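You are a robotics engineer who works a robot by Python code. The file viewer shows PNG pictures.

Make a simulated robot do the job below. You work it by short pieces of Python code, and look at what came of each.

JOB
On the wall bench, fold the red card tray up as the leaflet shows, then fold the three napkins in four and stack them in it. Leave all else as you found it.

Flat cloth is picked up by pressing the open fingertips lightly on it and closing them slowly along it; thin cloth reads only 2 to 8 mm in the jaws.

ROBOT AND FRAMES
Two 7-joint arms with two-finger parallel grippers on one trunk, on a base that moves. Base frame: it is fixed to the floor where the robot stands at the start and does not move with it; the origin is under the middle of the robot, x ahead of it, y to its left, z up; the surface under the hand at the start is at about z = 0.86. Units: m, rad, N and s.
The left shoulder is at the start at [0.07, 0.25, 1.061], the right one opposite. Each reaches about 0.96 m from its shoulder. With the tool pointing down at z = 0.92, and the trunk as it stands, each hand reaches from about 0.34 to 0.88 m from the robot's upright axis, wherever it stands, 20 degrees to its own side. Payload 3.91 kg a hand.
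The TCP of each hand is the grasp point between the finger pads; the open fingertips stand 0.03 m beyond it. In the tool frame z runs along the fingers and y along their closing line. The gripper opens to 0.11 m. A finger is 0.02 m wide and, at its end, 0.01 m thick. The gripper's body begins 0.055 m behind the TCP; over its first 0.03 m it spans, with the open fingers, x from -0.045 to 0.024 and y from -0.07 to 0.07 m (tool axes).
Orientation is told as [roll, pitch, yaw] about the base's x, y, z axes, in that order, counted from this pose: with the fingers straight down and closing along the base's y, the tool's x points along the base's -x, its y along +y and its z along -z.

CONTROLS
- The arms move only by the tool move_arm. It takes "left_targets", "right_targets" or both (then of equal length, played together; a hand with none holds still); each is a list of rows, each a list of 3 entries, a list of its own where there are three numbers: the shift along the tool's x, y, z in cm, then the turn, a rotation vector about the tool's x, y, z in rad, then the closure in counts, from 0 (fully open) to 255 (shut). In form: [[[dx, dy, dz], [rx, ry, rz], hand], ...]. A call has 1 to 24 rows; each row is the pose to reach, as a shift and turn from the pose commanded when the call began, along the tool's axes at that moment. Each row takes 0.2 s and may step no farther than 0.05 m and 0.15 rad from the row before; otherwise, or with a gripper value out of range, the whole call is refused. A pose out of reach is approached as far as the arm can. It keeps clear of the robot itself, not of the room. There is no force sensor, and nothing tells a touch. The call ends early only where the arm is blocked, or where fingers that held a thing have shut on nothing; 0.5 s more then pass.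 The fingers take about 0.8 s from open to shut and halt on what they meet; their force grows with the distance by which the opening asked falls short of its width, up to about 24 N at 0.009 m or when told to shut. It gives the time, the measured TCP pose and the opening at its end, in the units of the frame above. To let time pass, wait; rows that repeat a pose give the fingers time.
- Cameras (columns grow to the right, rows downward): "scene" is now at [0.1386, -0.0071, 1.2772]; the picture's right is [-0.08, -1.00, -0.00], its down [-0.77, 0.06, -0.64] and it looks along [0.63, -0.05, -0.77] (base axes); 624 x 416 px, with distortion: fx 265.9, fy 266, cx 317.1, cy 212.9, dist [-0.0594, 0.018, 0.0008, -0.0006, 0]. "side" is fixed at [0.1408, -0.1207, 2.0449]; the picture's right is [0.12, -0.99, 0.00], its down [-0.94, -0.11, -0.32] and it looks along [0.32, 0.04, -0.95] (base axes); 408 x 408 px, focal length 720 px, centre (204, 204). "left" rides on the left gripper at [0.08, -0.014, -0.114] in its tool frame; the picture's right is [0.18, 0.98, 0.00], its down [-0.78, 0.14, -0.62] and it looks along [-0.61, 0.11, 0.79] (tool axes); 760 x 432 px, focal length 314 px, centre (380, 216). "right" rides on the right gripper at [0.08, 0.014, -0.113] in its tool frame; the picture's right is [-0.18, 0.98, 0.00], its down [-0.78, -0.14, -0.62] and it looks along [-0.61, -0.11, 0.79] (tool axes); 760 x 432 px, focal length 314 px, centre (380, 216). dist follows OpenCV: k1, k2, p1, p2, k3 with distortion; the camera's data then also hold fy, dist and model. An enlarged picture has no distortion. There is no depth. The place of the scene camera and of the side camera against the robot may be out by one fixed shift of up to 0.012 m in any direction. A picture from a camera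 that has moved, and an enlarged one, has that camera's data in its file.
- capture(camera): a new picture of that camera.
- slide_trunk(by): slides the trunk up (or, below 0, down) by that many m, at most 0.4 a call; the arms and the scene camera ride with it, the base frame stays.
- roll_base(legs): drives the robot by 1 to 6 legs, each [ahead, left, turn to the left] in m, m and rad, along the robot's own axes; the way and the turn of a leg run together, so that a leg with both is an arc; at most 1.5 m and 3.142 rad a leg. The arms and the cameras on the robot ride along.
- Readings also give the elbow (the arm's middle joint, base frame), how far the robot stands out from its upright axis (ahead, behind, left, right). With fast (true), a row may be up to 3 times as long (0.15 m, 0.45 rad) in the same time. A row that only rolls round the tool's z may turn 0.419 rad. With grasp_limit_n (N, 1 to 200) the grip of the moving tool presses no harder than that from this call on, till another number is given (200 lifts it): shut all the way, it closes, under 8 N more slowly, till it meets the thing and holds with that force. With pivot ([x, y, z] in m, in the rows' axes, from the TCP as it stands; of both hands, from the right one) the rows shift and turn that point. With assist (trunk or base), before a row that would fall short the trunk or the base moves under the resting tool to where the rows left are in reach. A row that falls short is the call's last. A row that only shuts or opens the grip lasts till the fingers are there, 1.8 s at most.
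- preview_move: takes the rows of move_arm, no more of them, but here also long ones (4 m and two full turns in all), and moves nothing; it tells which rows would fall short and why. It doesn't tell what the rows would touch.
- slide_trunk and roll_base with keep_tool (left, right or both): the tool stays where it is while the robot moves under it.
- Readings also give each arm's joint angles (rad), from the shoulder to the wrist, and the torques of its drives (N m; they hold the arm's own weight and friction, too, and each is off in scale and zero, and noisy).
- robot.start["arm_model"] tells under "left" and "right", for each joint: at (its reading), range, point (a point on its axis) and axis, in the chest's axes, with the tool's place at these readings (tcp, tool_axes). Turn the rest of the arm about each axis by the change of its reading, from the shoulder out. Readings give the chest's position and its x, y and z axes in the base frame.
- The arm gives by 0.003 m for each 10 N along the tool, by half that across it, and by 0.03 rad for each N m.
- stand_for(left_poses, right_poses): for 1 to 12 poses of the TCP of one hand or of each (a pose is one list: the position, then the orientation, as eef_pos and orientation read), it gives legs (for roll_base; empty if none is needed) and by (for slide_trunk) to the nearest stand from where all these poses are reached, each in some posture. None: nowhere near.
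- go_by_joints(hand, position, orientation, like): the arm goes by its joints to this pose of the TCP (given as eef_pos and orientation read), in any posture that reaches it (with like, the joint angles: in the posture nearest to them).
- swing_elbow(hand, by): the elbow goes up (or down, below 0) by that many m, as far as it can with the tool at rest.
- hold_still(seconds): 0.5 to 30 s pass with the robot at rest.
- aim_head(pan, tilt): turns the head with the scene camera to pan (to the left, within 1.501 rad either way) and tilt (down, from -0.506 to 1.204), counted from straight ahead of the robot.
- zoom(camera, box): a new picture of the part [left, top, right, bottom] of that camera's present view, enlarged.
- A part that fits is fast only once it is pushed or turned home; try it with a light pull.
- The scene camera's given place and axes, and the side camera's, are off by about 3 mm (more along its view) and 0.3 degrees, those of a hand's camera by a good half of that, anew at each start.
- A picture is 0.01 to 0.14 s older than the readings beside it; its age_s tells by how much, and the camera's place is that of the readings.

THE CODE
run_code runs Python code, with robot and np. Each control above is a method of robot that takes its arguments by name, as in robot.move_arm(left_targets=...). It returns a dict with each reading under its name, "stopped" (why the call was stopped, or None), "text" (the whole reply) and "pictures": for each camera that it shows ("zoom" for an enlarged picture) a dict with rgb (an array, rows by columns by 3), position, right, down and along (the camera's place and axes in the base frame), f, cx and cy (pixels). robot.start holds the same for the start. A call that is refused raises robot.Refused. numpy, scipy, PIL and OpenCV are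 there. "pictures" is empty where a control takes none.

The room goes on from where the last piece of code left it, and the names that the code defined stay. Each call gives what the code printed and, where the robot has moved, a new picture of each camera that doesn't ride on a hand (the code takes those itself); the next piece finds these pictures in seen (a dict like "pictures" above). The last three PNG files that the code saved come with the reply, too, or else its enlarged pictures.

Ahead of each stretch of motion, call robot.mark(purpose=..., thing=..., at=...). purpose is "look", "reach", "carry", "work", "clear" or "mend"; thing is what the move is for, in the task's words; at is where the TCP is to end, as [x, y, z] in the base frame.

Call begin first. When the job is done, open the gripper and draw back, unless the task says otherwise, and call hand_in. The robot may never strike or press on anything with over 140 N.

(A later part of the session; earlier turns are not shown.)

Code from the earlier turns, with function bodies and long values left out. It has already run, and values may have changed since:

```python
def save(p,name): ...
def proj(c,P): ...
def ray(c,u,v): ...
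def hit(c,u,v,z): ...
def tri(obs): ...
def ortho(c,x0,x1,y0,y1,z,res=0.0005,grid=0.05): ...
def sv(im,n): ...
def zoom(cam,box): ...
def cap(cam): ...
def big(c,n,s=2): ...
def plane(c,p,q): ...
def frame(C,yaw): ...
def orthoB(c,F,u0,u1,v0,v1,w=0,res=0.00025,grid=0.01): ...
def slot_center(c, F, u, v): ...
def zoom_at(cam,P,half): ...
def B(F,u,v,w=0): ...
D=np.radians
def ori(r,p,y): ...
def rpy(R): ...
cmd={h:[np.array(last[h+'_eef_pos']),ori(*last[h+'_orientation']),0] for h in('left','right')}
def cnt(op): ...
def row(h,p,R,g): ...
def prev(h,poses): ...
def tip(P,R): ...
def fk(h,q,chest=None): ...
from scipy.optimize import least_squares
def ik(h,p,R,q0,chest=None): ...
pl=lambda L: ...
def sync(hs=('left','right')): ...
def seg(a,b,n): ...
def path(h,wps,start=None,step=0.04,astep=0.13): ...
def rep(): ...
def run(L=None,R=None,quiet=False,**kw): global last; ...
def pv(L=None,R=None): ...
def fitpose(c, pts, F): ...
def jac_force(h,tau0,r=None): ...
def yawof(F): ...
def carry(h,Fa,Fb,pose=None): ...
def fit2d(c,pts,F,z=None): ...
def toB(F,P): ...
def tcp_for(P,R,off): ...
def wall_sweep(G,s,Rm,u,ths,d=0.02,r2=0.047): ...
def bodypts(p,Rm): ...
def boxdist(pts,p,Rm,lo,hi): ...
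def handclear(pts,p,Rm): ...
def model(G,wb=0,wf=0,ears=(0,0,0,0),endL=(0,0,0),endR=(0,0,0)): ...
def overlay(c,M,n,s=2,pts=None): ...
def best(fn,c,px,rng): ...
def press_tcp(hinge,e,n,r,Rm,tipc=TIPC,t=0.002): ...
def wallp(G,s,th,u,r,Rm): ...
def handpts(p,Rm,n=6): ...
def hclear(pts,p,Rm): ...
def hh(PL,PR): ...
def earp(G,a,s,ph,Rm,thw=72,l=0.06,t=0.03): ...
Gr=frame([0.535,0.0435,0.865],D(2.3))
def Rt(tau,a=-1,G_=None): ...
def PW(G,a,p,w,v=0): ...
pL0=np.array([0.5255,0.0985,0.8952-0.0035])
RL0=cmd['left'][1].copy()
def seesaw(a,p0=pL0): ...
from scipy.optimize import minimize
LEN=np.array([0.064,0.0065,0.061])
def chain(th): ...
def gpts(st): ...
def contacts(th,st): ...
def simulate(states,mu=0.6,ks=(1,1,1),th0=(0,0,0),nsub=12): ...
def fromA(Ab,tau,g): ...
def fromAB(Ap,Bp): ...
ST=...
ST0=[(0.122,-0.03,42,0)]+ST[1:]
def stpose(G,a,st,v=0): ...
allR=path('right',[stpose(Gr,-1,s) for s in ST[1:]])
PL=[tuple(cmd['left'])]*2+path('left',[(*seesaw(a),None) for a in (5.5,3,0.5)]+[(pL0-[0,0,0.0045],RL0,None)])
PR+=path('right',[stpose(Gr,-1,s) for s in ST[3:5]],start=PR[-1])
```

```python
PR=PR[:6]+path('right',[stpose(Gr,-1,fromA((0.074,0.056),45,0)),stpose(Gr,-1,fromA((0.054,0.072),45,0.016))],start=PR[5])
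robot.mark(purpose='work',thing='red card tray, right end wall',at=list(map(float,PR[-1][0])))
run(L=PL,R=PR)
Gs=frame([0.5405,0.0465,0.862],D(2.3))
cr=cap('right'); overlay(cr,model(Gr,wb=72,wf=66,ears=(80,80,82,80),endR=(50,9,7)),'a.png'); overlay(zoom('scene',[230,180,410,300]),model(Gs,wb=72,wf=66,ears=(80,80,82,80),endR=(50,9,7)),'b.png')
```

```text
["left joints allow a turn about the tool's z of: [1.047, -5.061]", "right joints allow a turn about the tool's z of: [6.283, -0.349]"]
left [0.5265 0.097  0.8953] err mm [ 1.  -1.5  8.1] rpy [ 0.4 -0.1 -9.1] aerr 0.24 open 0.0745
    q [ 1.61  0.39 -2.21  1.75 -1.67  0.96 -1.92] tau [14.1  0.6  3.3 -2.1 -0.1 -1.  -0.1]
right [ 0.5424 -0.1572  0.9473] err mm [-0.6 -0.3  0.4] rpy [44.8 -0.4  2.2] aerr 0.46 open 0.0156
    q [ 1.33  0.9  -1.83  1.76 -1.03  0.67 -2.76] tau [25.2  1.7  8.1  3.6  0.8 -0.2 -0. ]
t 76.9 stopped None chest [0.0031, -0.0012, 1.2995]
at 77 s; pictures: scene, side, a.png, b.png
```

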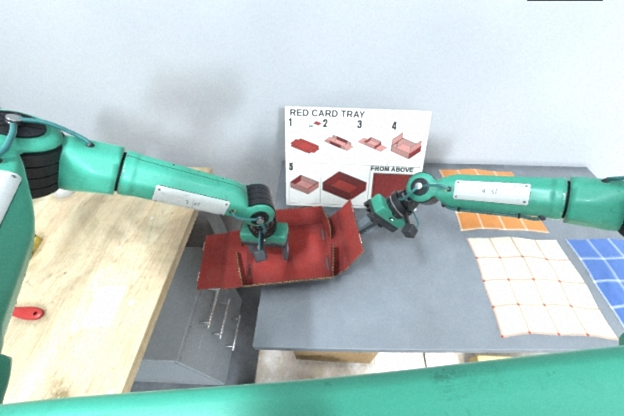

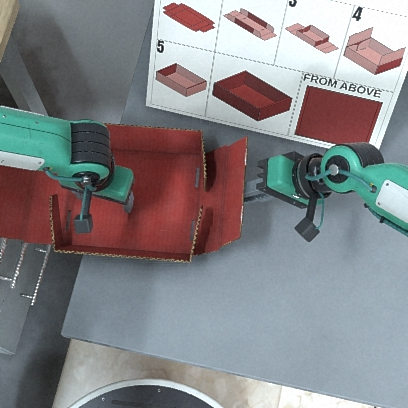

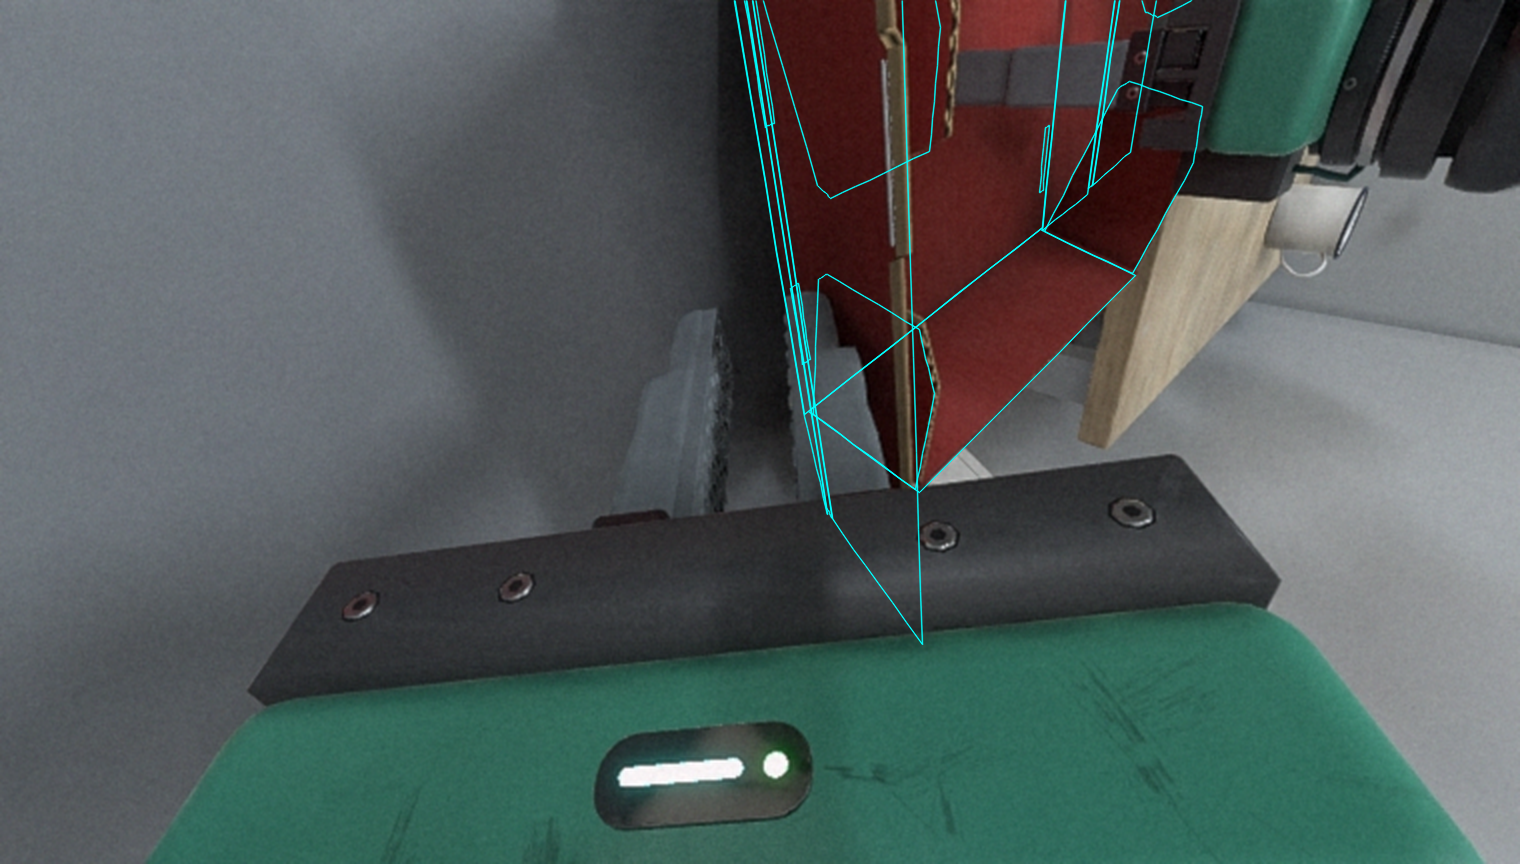

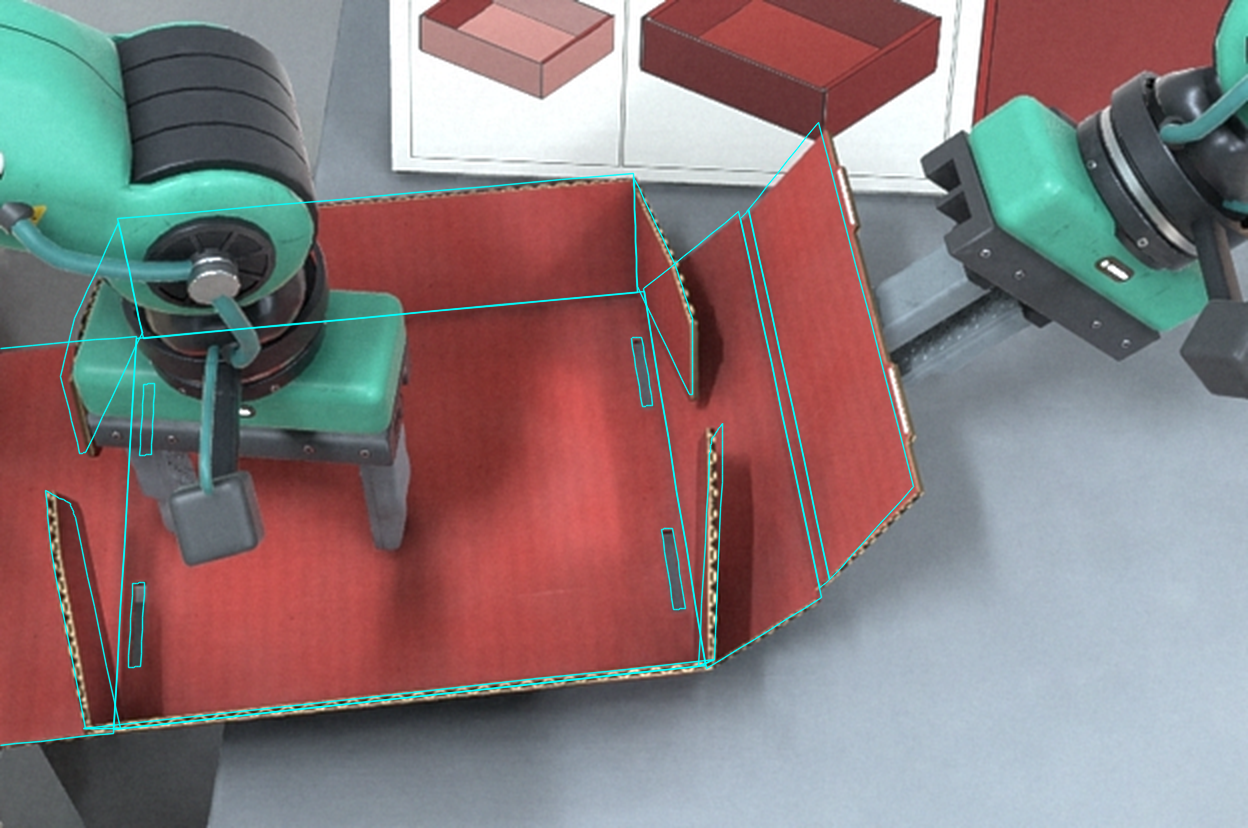

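```python
PR=path('right',[stpose(Gr,-1,s) for s in (fromA((0.043,0.078),45,0.022),ST[5],fromA((0.022,0.087),46,0.034),ST[6],fromA((0.002,0.091),46,0.045),ST[7],fromA((-0.018,0.0925),46,0.053))])
robot.mark(purpose='work',thing='red card tray, right end wall',at=list(map(float,PR[-1][0])))
run(R=PR)
M=dict(wb=74,wf=68,ears=(80,80,90,90),endR=(89,22,15))
cr=cap('right'); overlay(cr,model(Gr,**M),'a.png'); overlay(zoom('scene',[230,180,410,300]),model(Gs,**M),'b.png'); cl=cap('left'); big(cl,'c.png')
```

```text
["right joints allow a turn about the tool's z of: [6.283, -0.349]"]
left [0.5267 0.0969 0.8952] err mm [ 1.2 -1.6  8. ] rpy [ 0.4 -0.1 -9.1] aerr 0.24 open 0.0747
    q [ 1.61  0.39 -2.21  1.75 -1.67  0.96 -1.92] tau [15.   0.7  3.4 -1.7 -0.  -0.9 -0.2]
right [ 0.5396 -0.0991  0.9538] err mm [-1.1 -1.2  0.3] rpy [46.   0.1  2.1] aerr 0.21 open 0.0522
    q [ 1.36  0.79 -1.86  1.77 -1.08  0.59 -2.63] tau [28.  -0.7  8.   4.5  0.7 -0.4  0. ]
t 78.8 stopped None chest [0.0036, -0.0008, 1.3002]
at 79 s; pictures: scene, side, a.png, b.png, c.png
```

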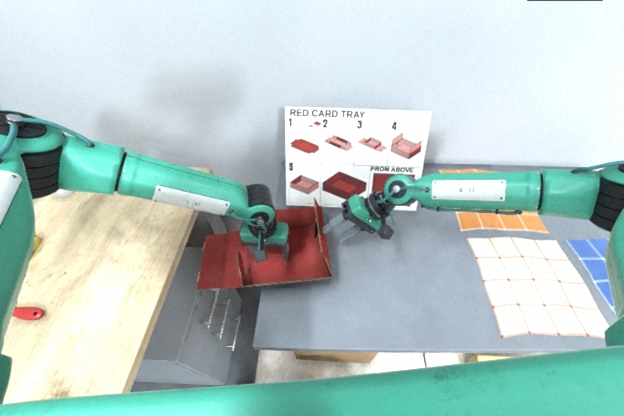

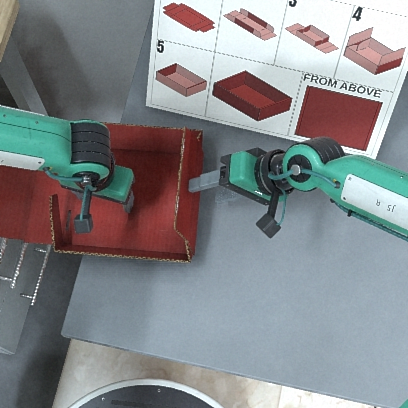

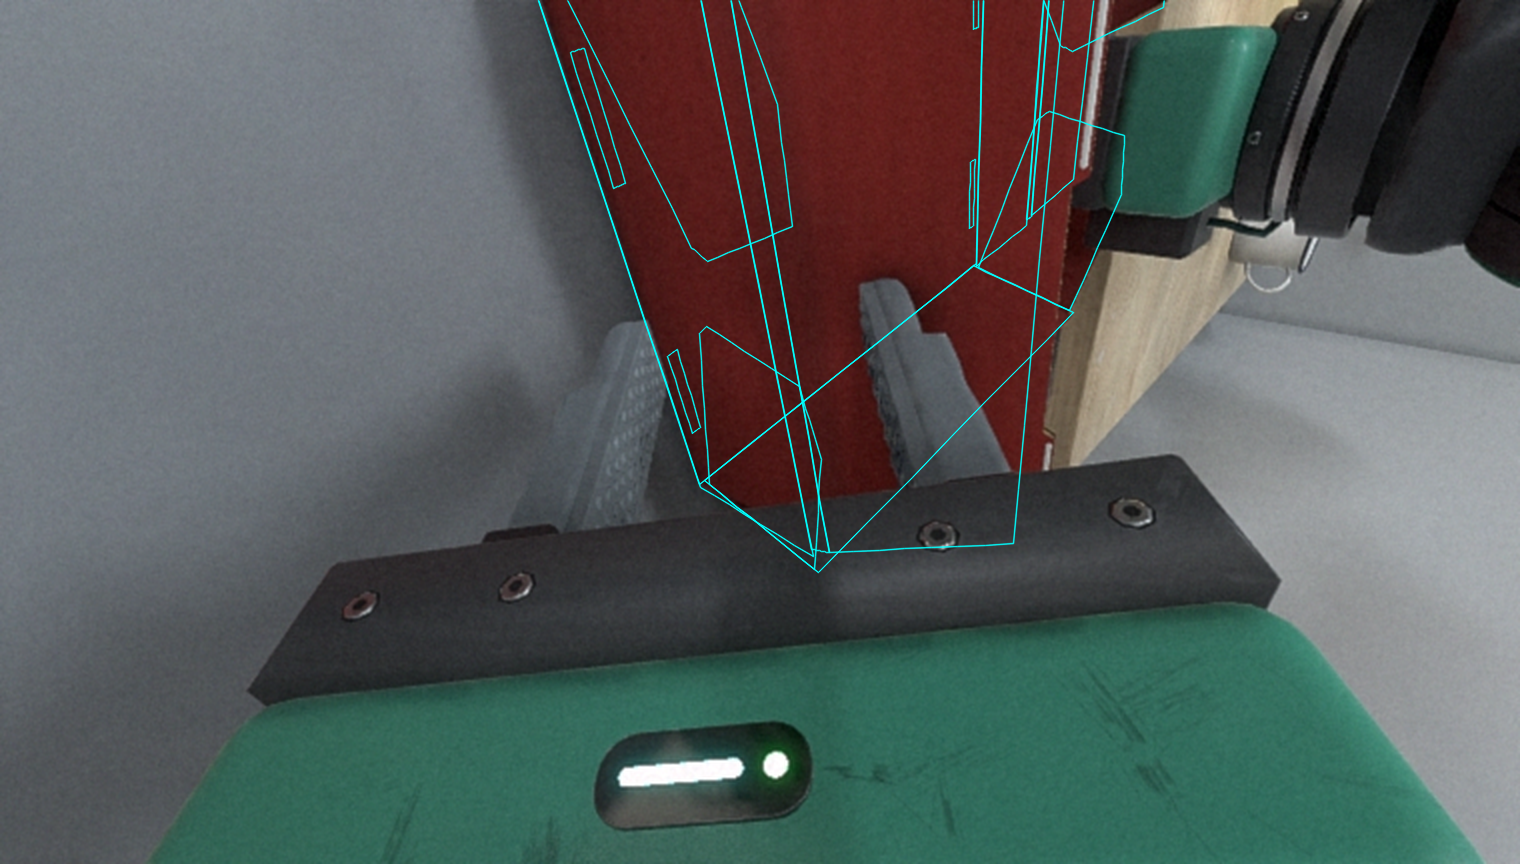

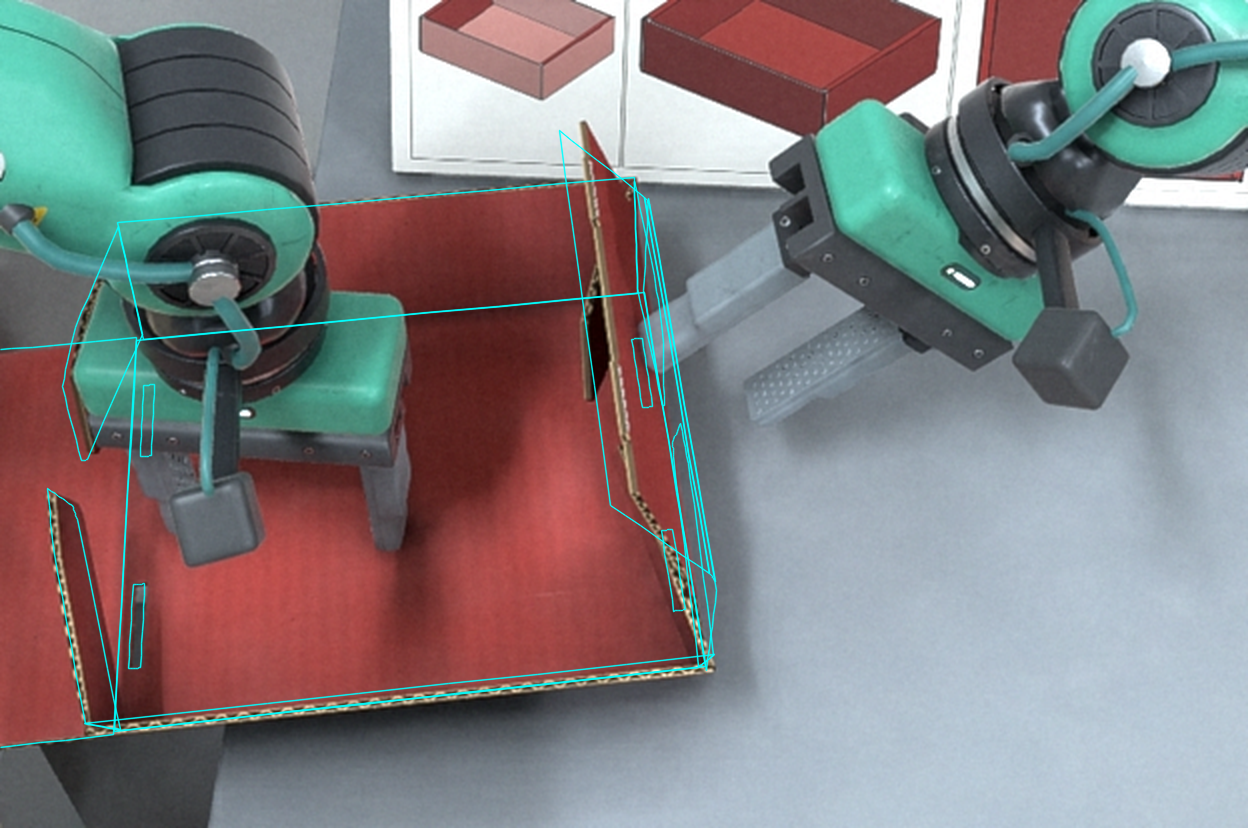

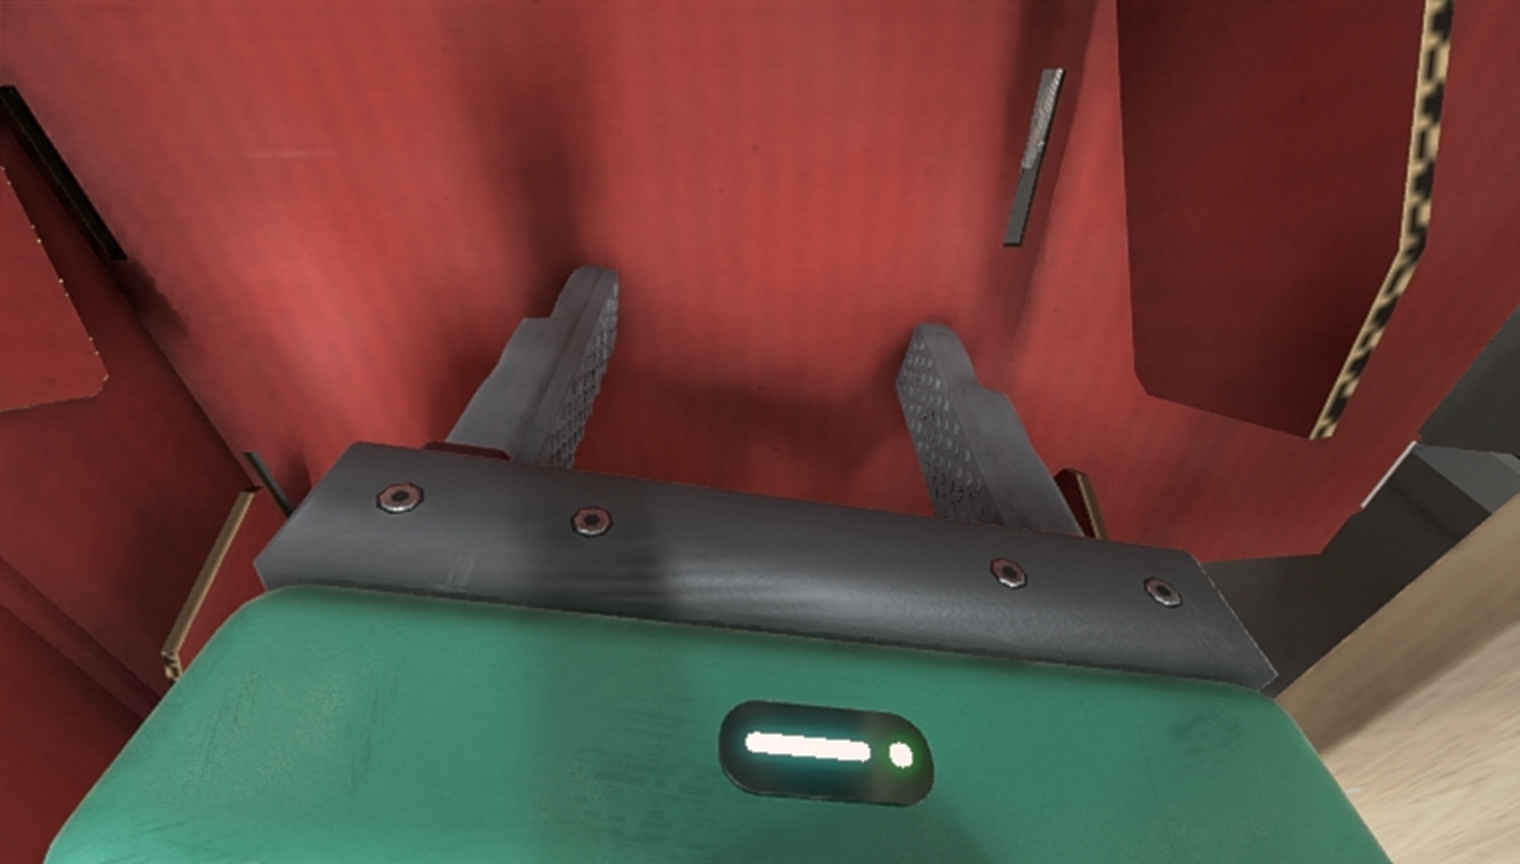

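```python
def fitflap(obs,a=-1,x0=(90,30)):
    nm='endR2' if a<0 else 'endL2'
    def f(x):
        r=[]
        for c,G_,idx,px in obs:
            ang=(x[0],x[1]*0.55,x[1]*0.45); Mo=model(G_,endR=ang,endL=ang)[nm]
            if idx=='edge':
                q=proj(c,Mo[[1,2]]); d=(q[1]-q[0])/np.linalg.norm(q[1]-q[0]); r+=[np.cross(d,np.array(px)-q[0])]
            else: r+=list(proj(c,Mo[idx])-np.array(px))
        return r
    s=least_squares(f,x0); print('flap',s.x.round(1),np.round(s.fun,1)); return s.x
zc=zoom('scene',[230,180,410,300]); zsd=zoom('side',[130,110,290,270])
x=fitflap([(zc,Gs,1,(583/2,122/2)),(zc,Gs,2,(631/2,492/2)),(cr,Gr,'edge',(1062/2,300/2))])
M=dict(wb=74,wf=66,ears=(80,80,112,105),endR=(x[0],x[1]*.55,x[1]*.45))
Gd=frame([0.535,0.049,0.862],D(2.3))
overlay(zsd,model(Gd,**M),'a.png',3); overlay(zc,model(Gs,**M),'b.png'); overlay(cl,model(frame([0.535,0.0525,0.865],D(2.3)),**M),'c.png')
```

```text
flap [98.8  8.5] [-2.8 -3.8  0.9 -1.   1.8]
at 79 s; pictures: a.png, b.png, c.png
```

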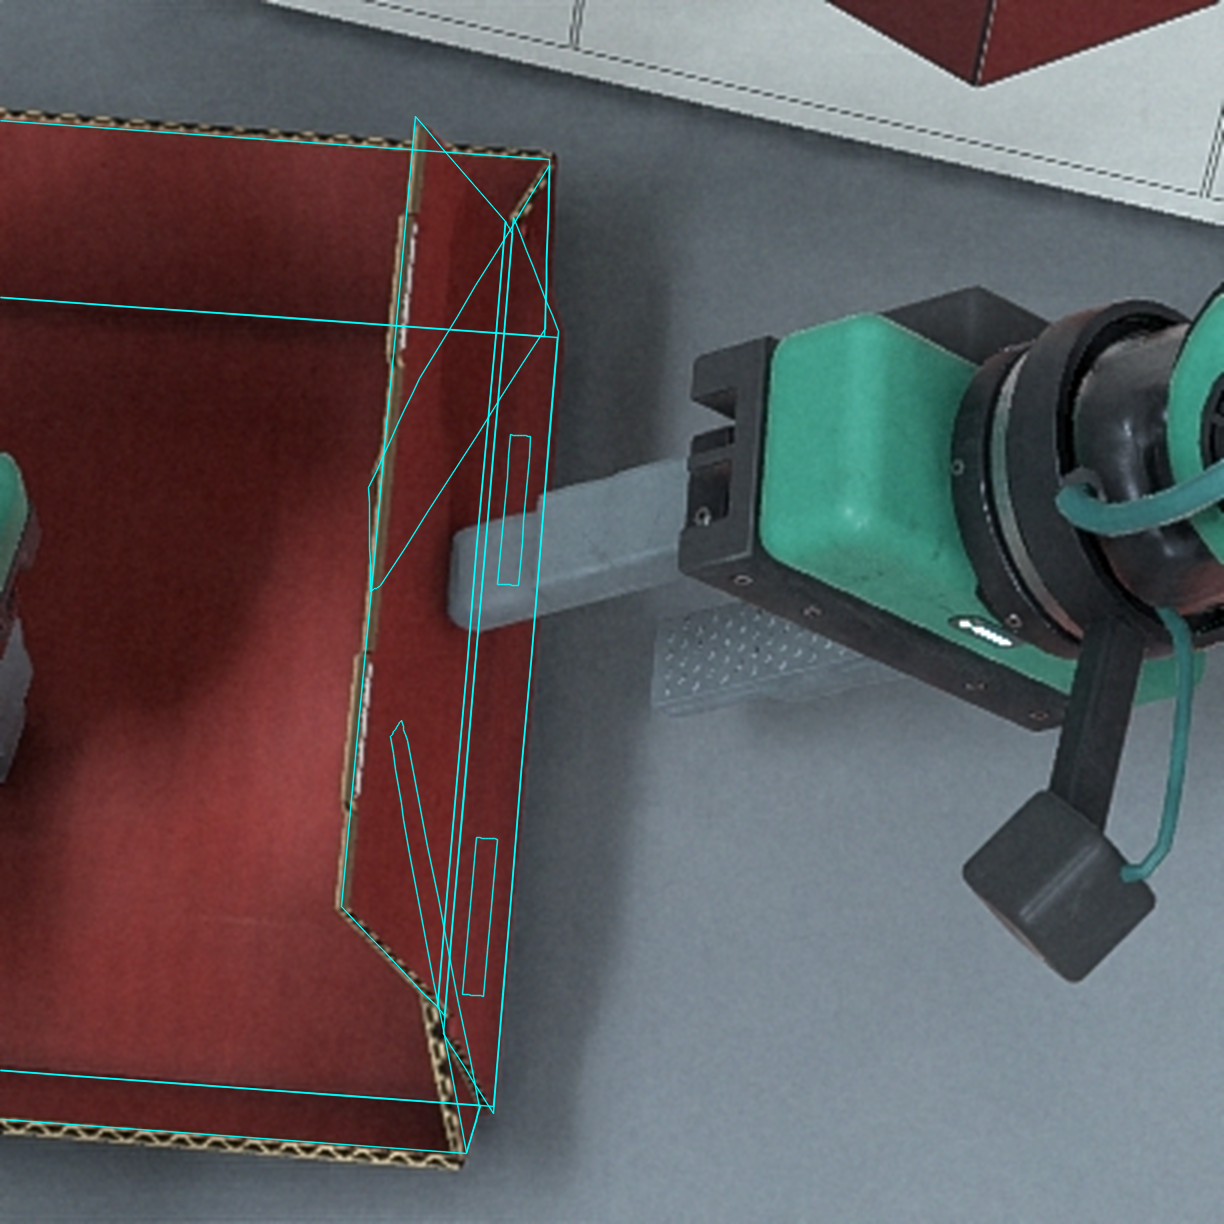

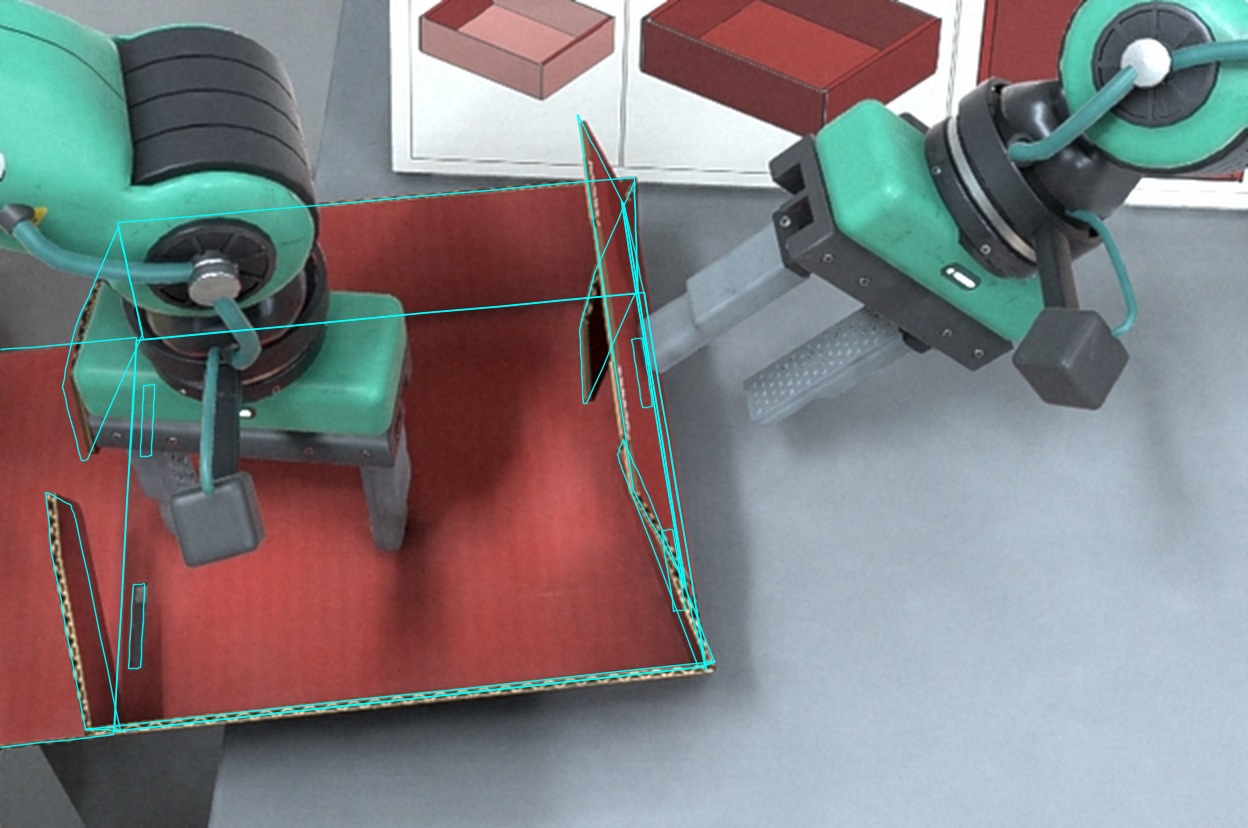

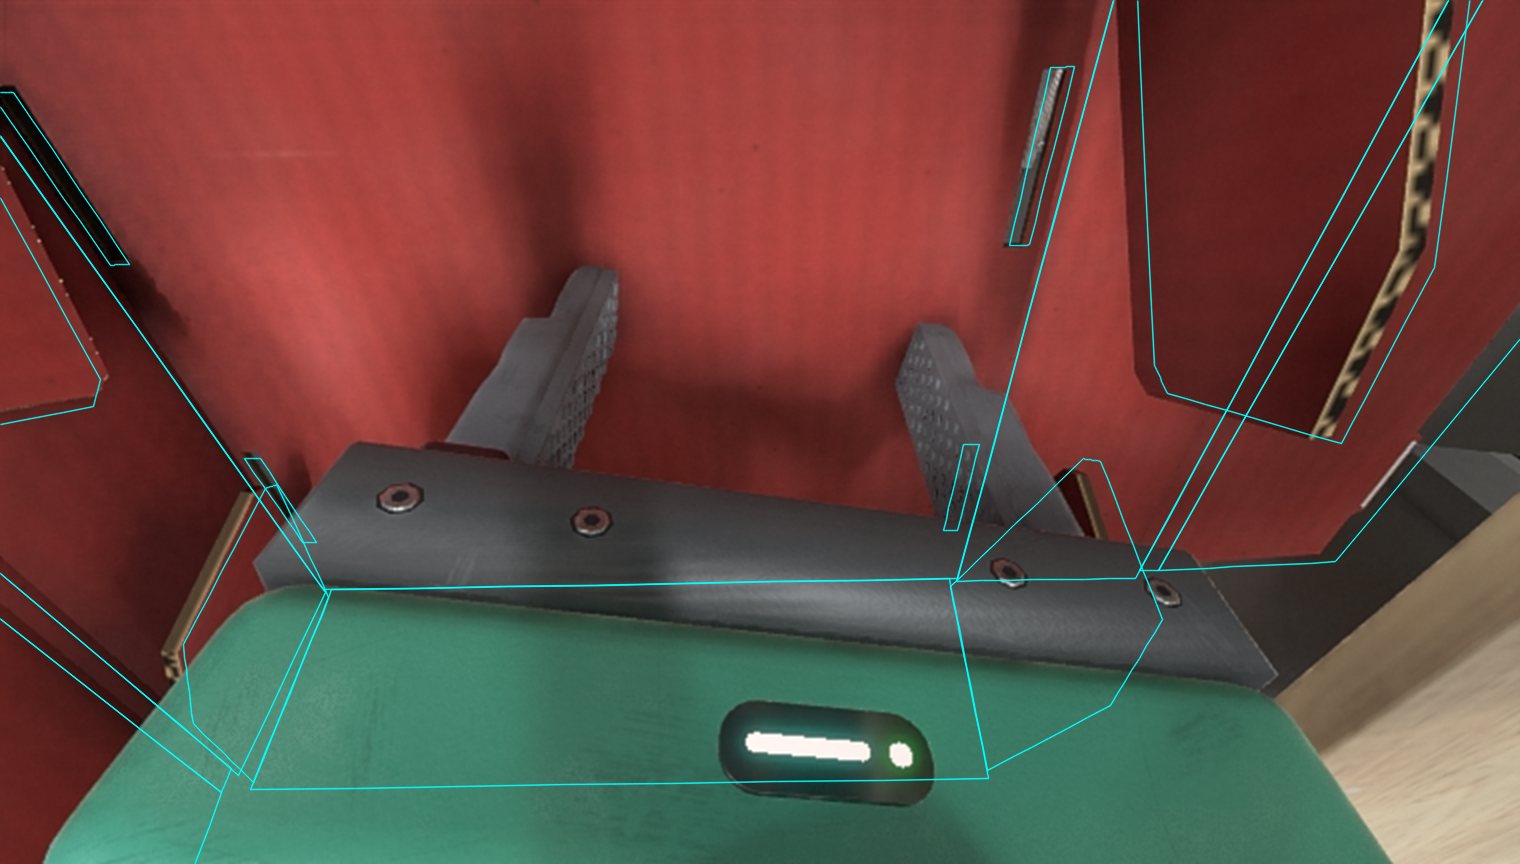

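```python
z1=zoom('scene',[295,240,355,280]); z2=zoom('side',[165,215,215,265]); z3=zoom('right',[300,0,600,170])
overlay(z1,{k:v for k,v in model(Gs,**M).items() if k.startswith('endR')},'a.png'); big(z2,'b.png',3); 
im=np.clip(z3['rgb'].astype(float)*2.2,0,255).astype(np.uint8); z3b=dict(z3); z3b['rgb']=im; big(z3b,'c.png')
```

```text
at 79 s; pictures: a.png, b.png, c.png
```

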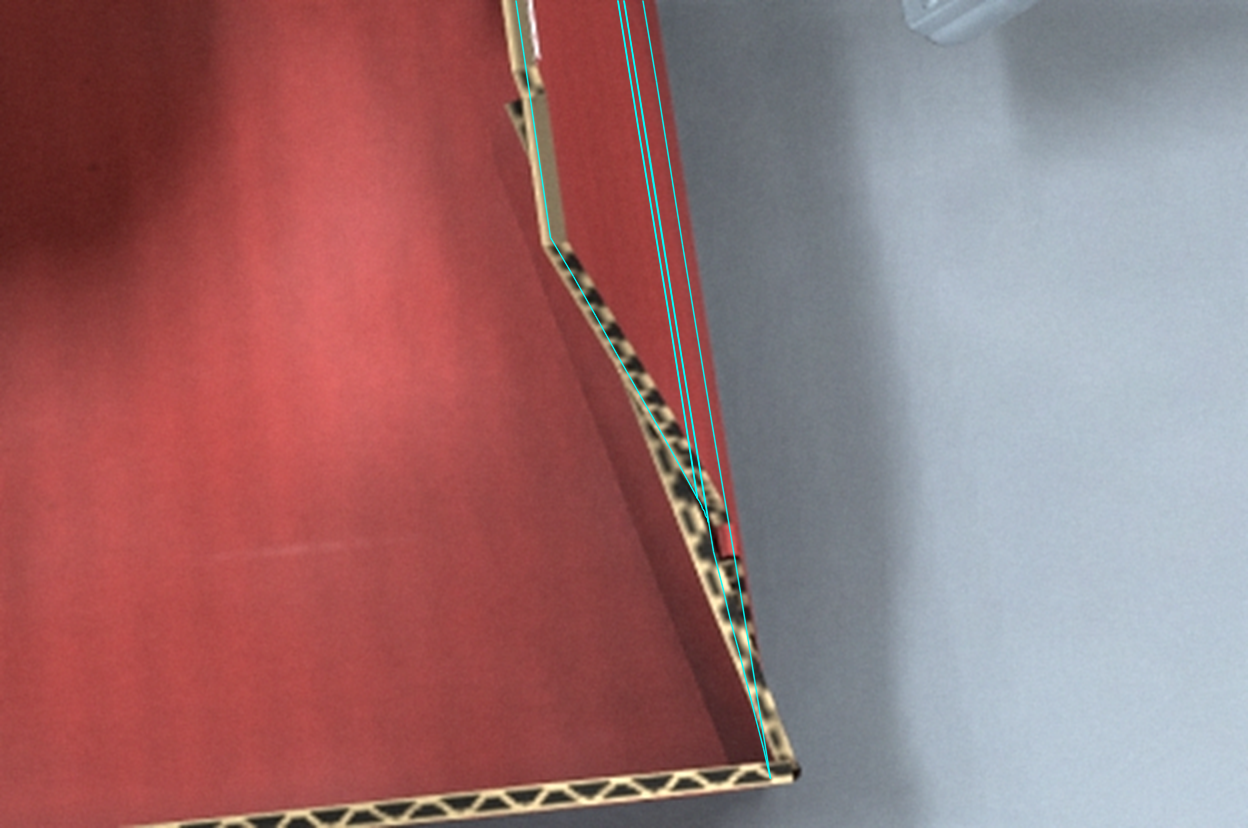

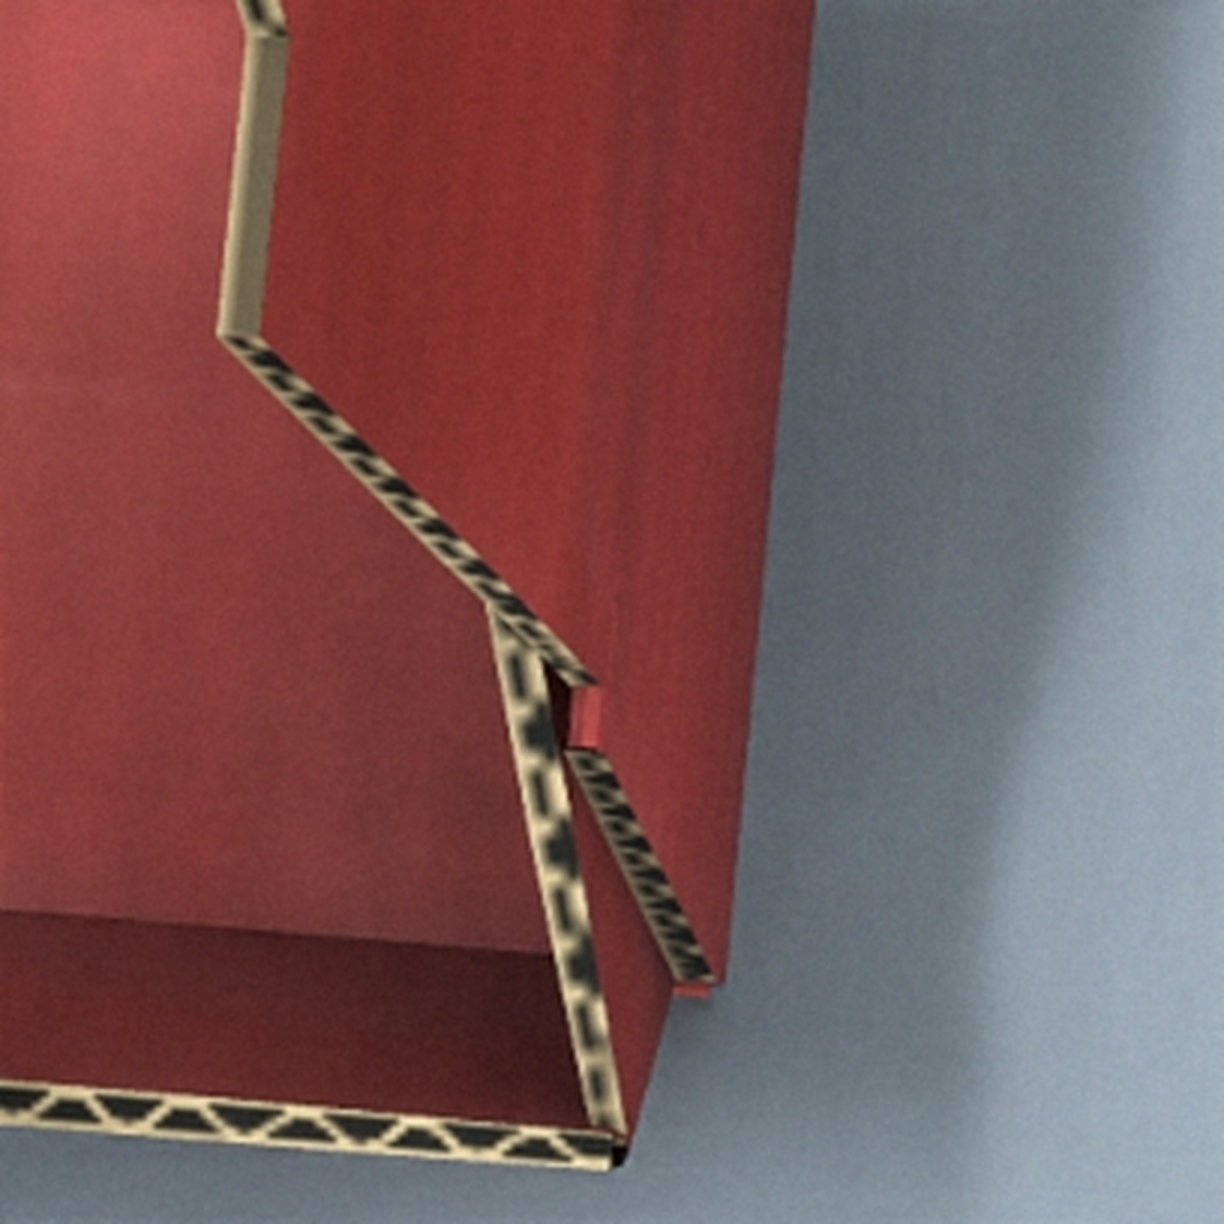

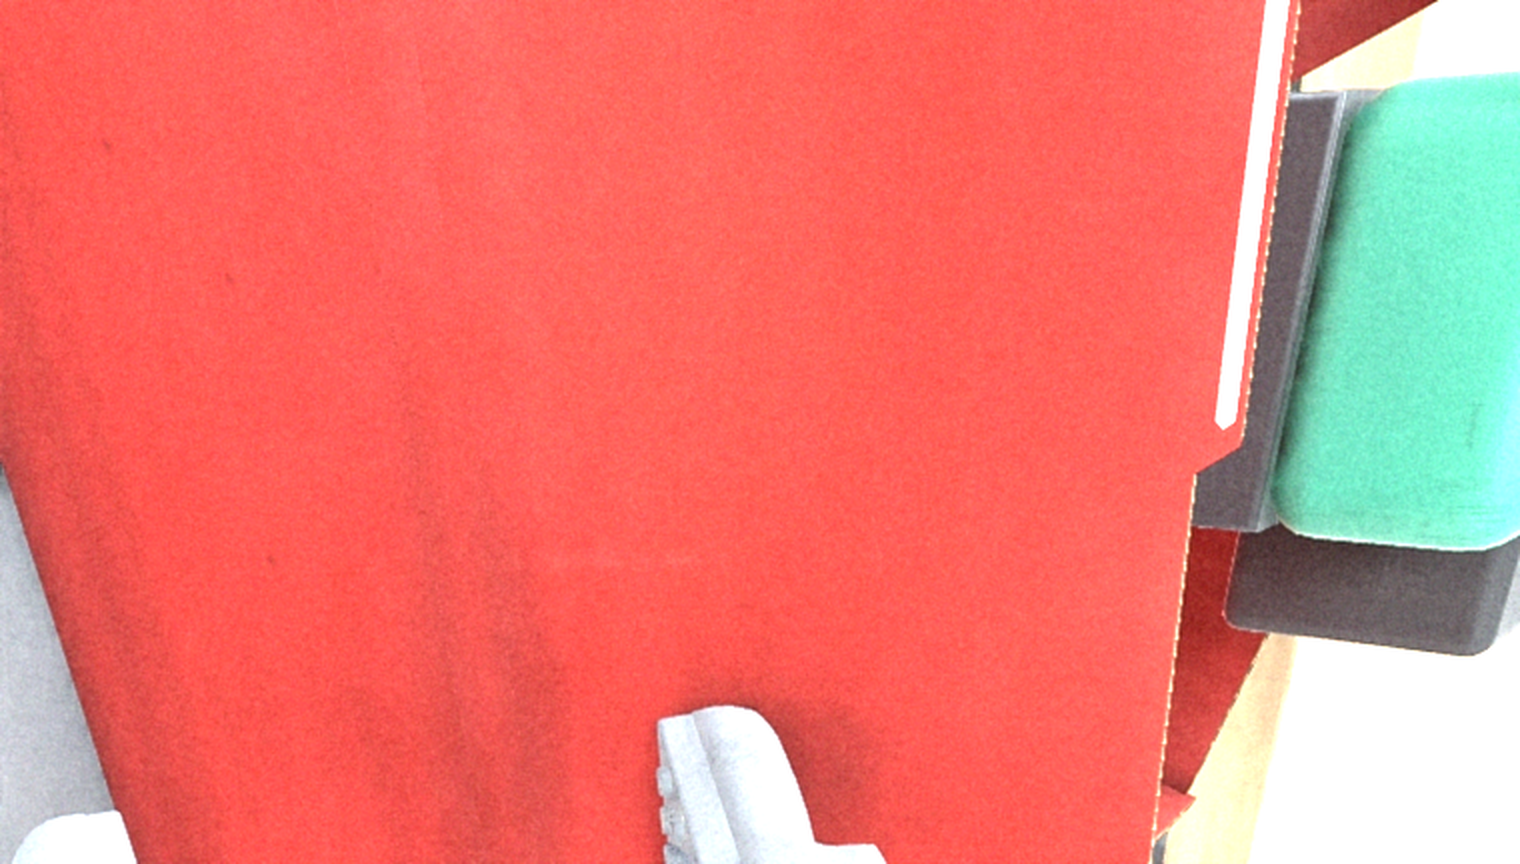

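```python
def onv(c,G_,px,py,v,a=-1):
    d=ray(c,px,py); t=(v-(c['position']-G_[0])@G_[2])/(d@G_[2]); q=toB(G_,c['position']+t*d); return np.array([a*q[0]-0.114,q[2]])
def prof(P):
    P=np.array(P); print(P.round(4).tolist()); 
    for i in range(len(P)-1): d=P[i+1]-P[i]; print('  len',round(np.linalg.norm(d),4),'ang',round(np.degrees(np.arctan2(d[1],d[0]))%360,1))
prof([onv(z2,Gd,707/3,982/3,-0.094),onv(z2,Gd,586/3,752/3,-0.094)])
prof([onv(z2,Gd,585/3,686/3,-0.090),onv(z2,Gd,240/3,337/3,-0.087)])
prof([onv(z1,Gs,727/2,558/2,-0.094),onv(z1,Gs,718/2,520/2,-0.09),onv(z1,Gs,557/2,245/2,-0.087)])
```

```text
[[-0.0009, 0.0019], [-0.0081, 0.0597]]
  len 0.0582 ang 97.1
[[-0.0085, 0.0615], [-0.0291, 0.1262]]
  len 0.0679 ang 107.7
[[-0.008, 0.0612], [-0.0086, 0.0634], [-0.0286, 0.1259]]
  len 0.0023 ang 104.7
  len 0.0656 ang 107.8
at 79 s; pictures: none, as the robot has not moved
```

```python
S2=[fromA((-0.0185,0.104),46,0.057),fromA((-0.021,0.116),46,0.062),fromA((-0.028,0.1125),47,0.063),fromA((-0.035,0.106),47,0.063),fromA((-0.041,0.099),47,0.063)]
PR=path('right',[stpose(Gr,-1,s) for s in S2]); pv(None,PR)
robot.mark(purpose='work',thing='red card tray, right inner wall',at=list(map(float,PR[-1][0])))
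run(R=PR)
M=dict(wb=74,wf=66,ears=(80,80,100,100),endR=(90,26,22))
zc=zoom('scene',[255,190,375,290]); z2=zoom('side',[150,200,220,270])
overlay(zc,model(Gs,**M),'a.png'); big(z2,'b.png',3); cl=cap('left'); big(cl,'c.png')
```

```text
right 5 every row is in reach
["right joints allow a turn about the tool's z of: [6.283, -0.524]"]
left [0.5267 0.0969 0.8953] err mm [ 1.2 -1.6  8.1] rpy [ 0.4 -0.2 -9.1] aerr 0.31 open 0.0747
    q [ 1.61  0.39 -2.21  1.75 -1.67  0.96 -1.92] tau [14.2  2.1  2.8 -0.4  0.  -0.6 -0.2]
right [ 0.5386 -0.0779  0.9584] err mm [-1.3  0.4  2.8] rpy [47.4 -0.3  2.3] aerr 0.48 open 0.0626
    q [ 1.35  0.76 -1.84  1.78 -1.09  0.57 -2.6 ] tau [23.9  1.9  5.9  2.4  0.   0.1 -0. ]
t 80.2 stopped None chest [0.0031, -0.0005, 1.3003]
at 80 s; pictures: scene, side, a.png, b.png, c.png
```

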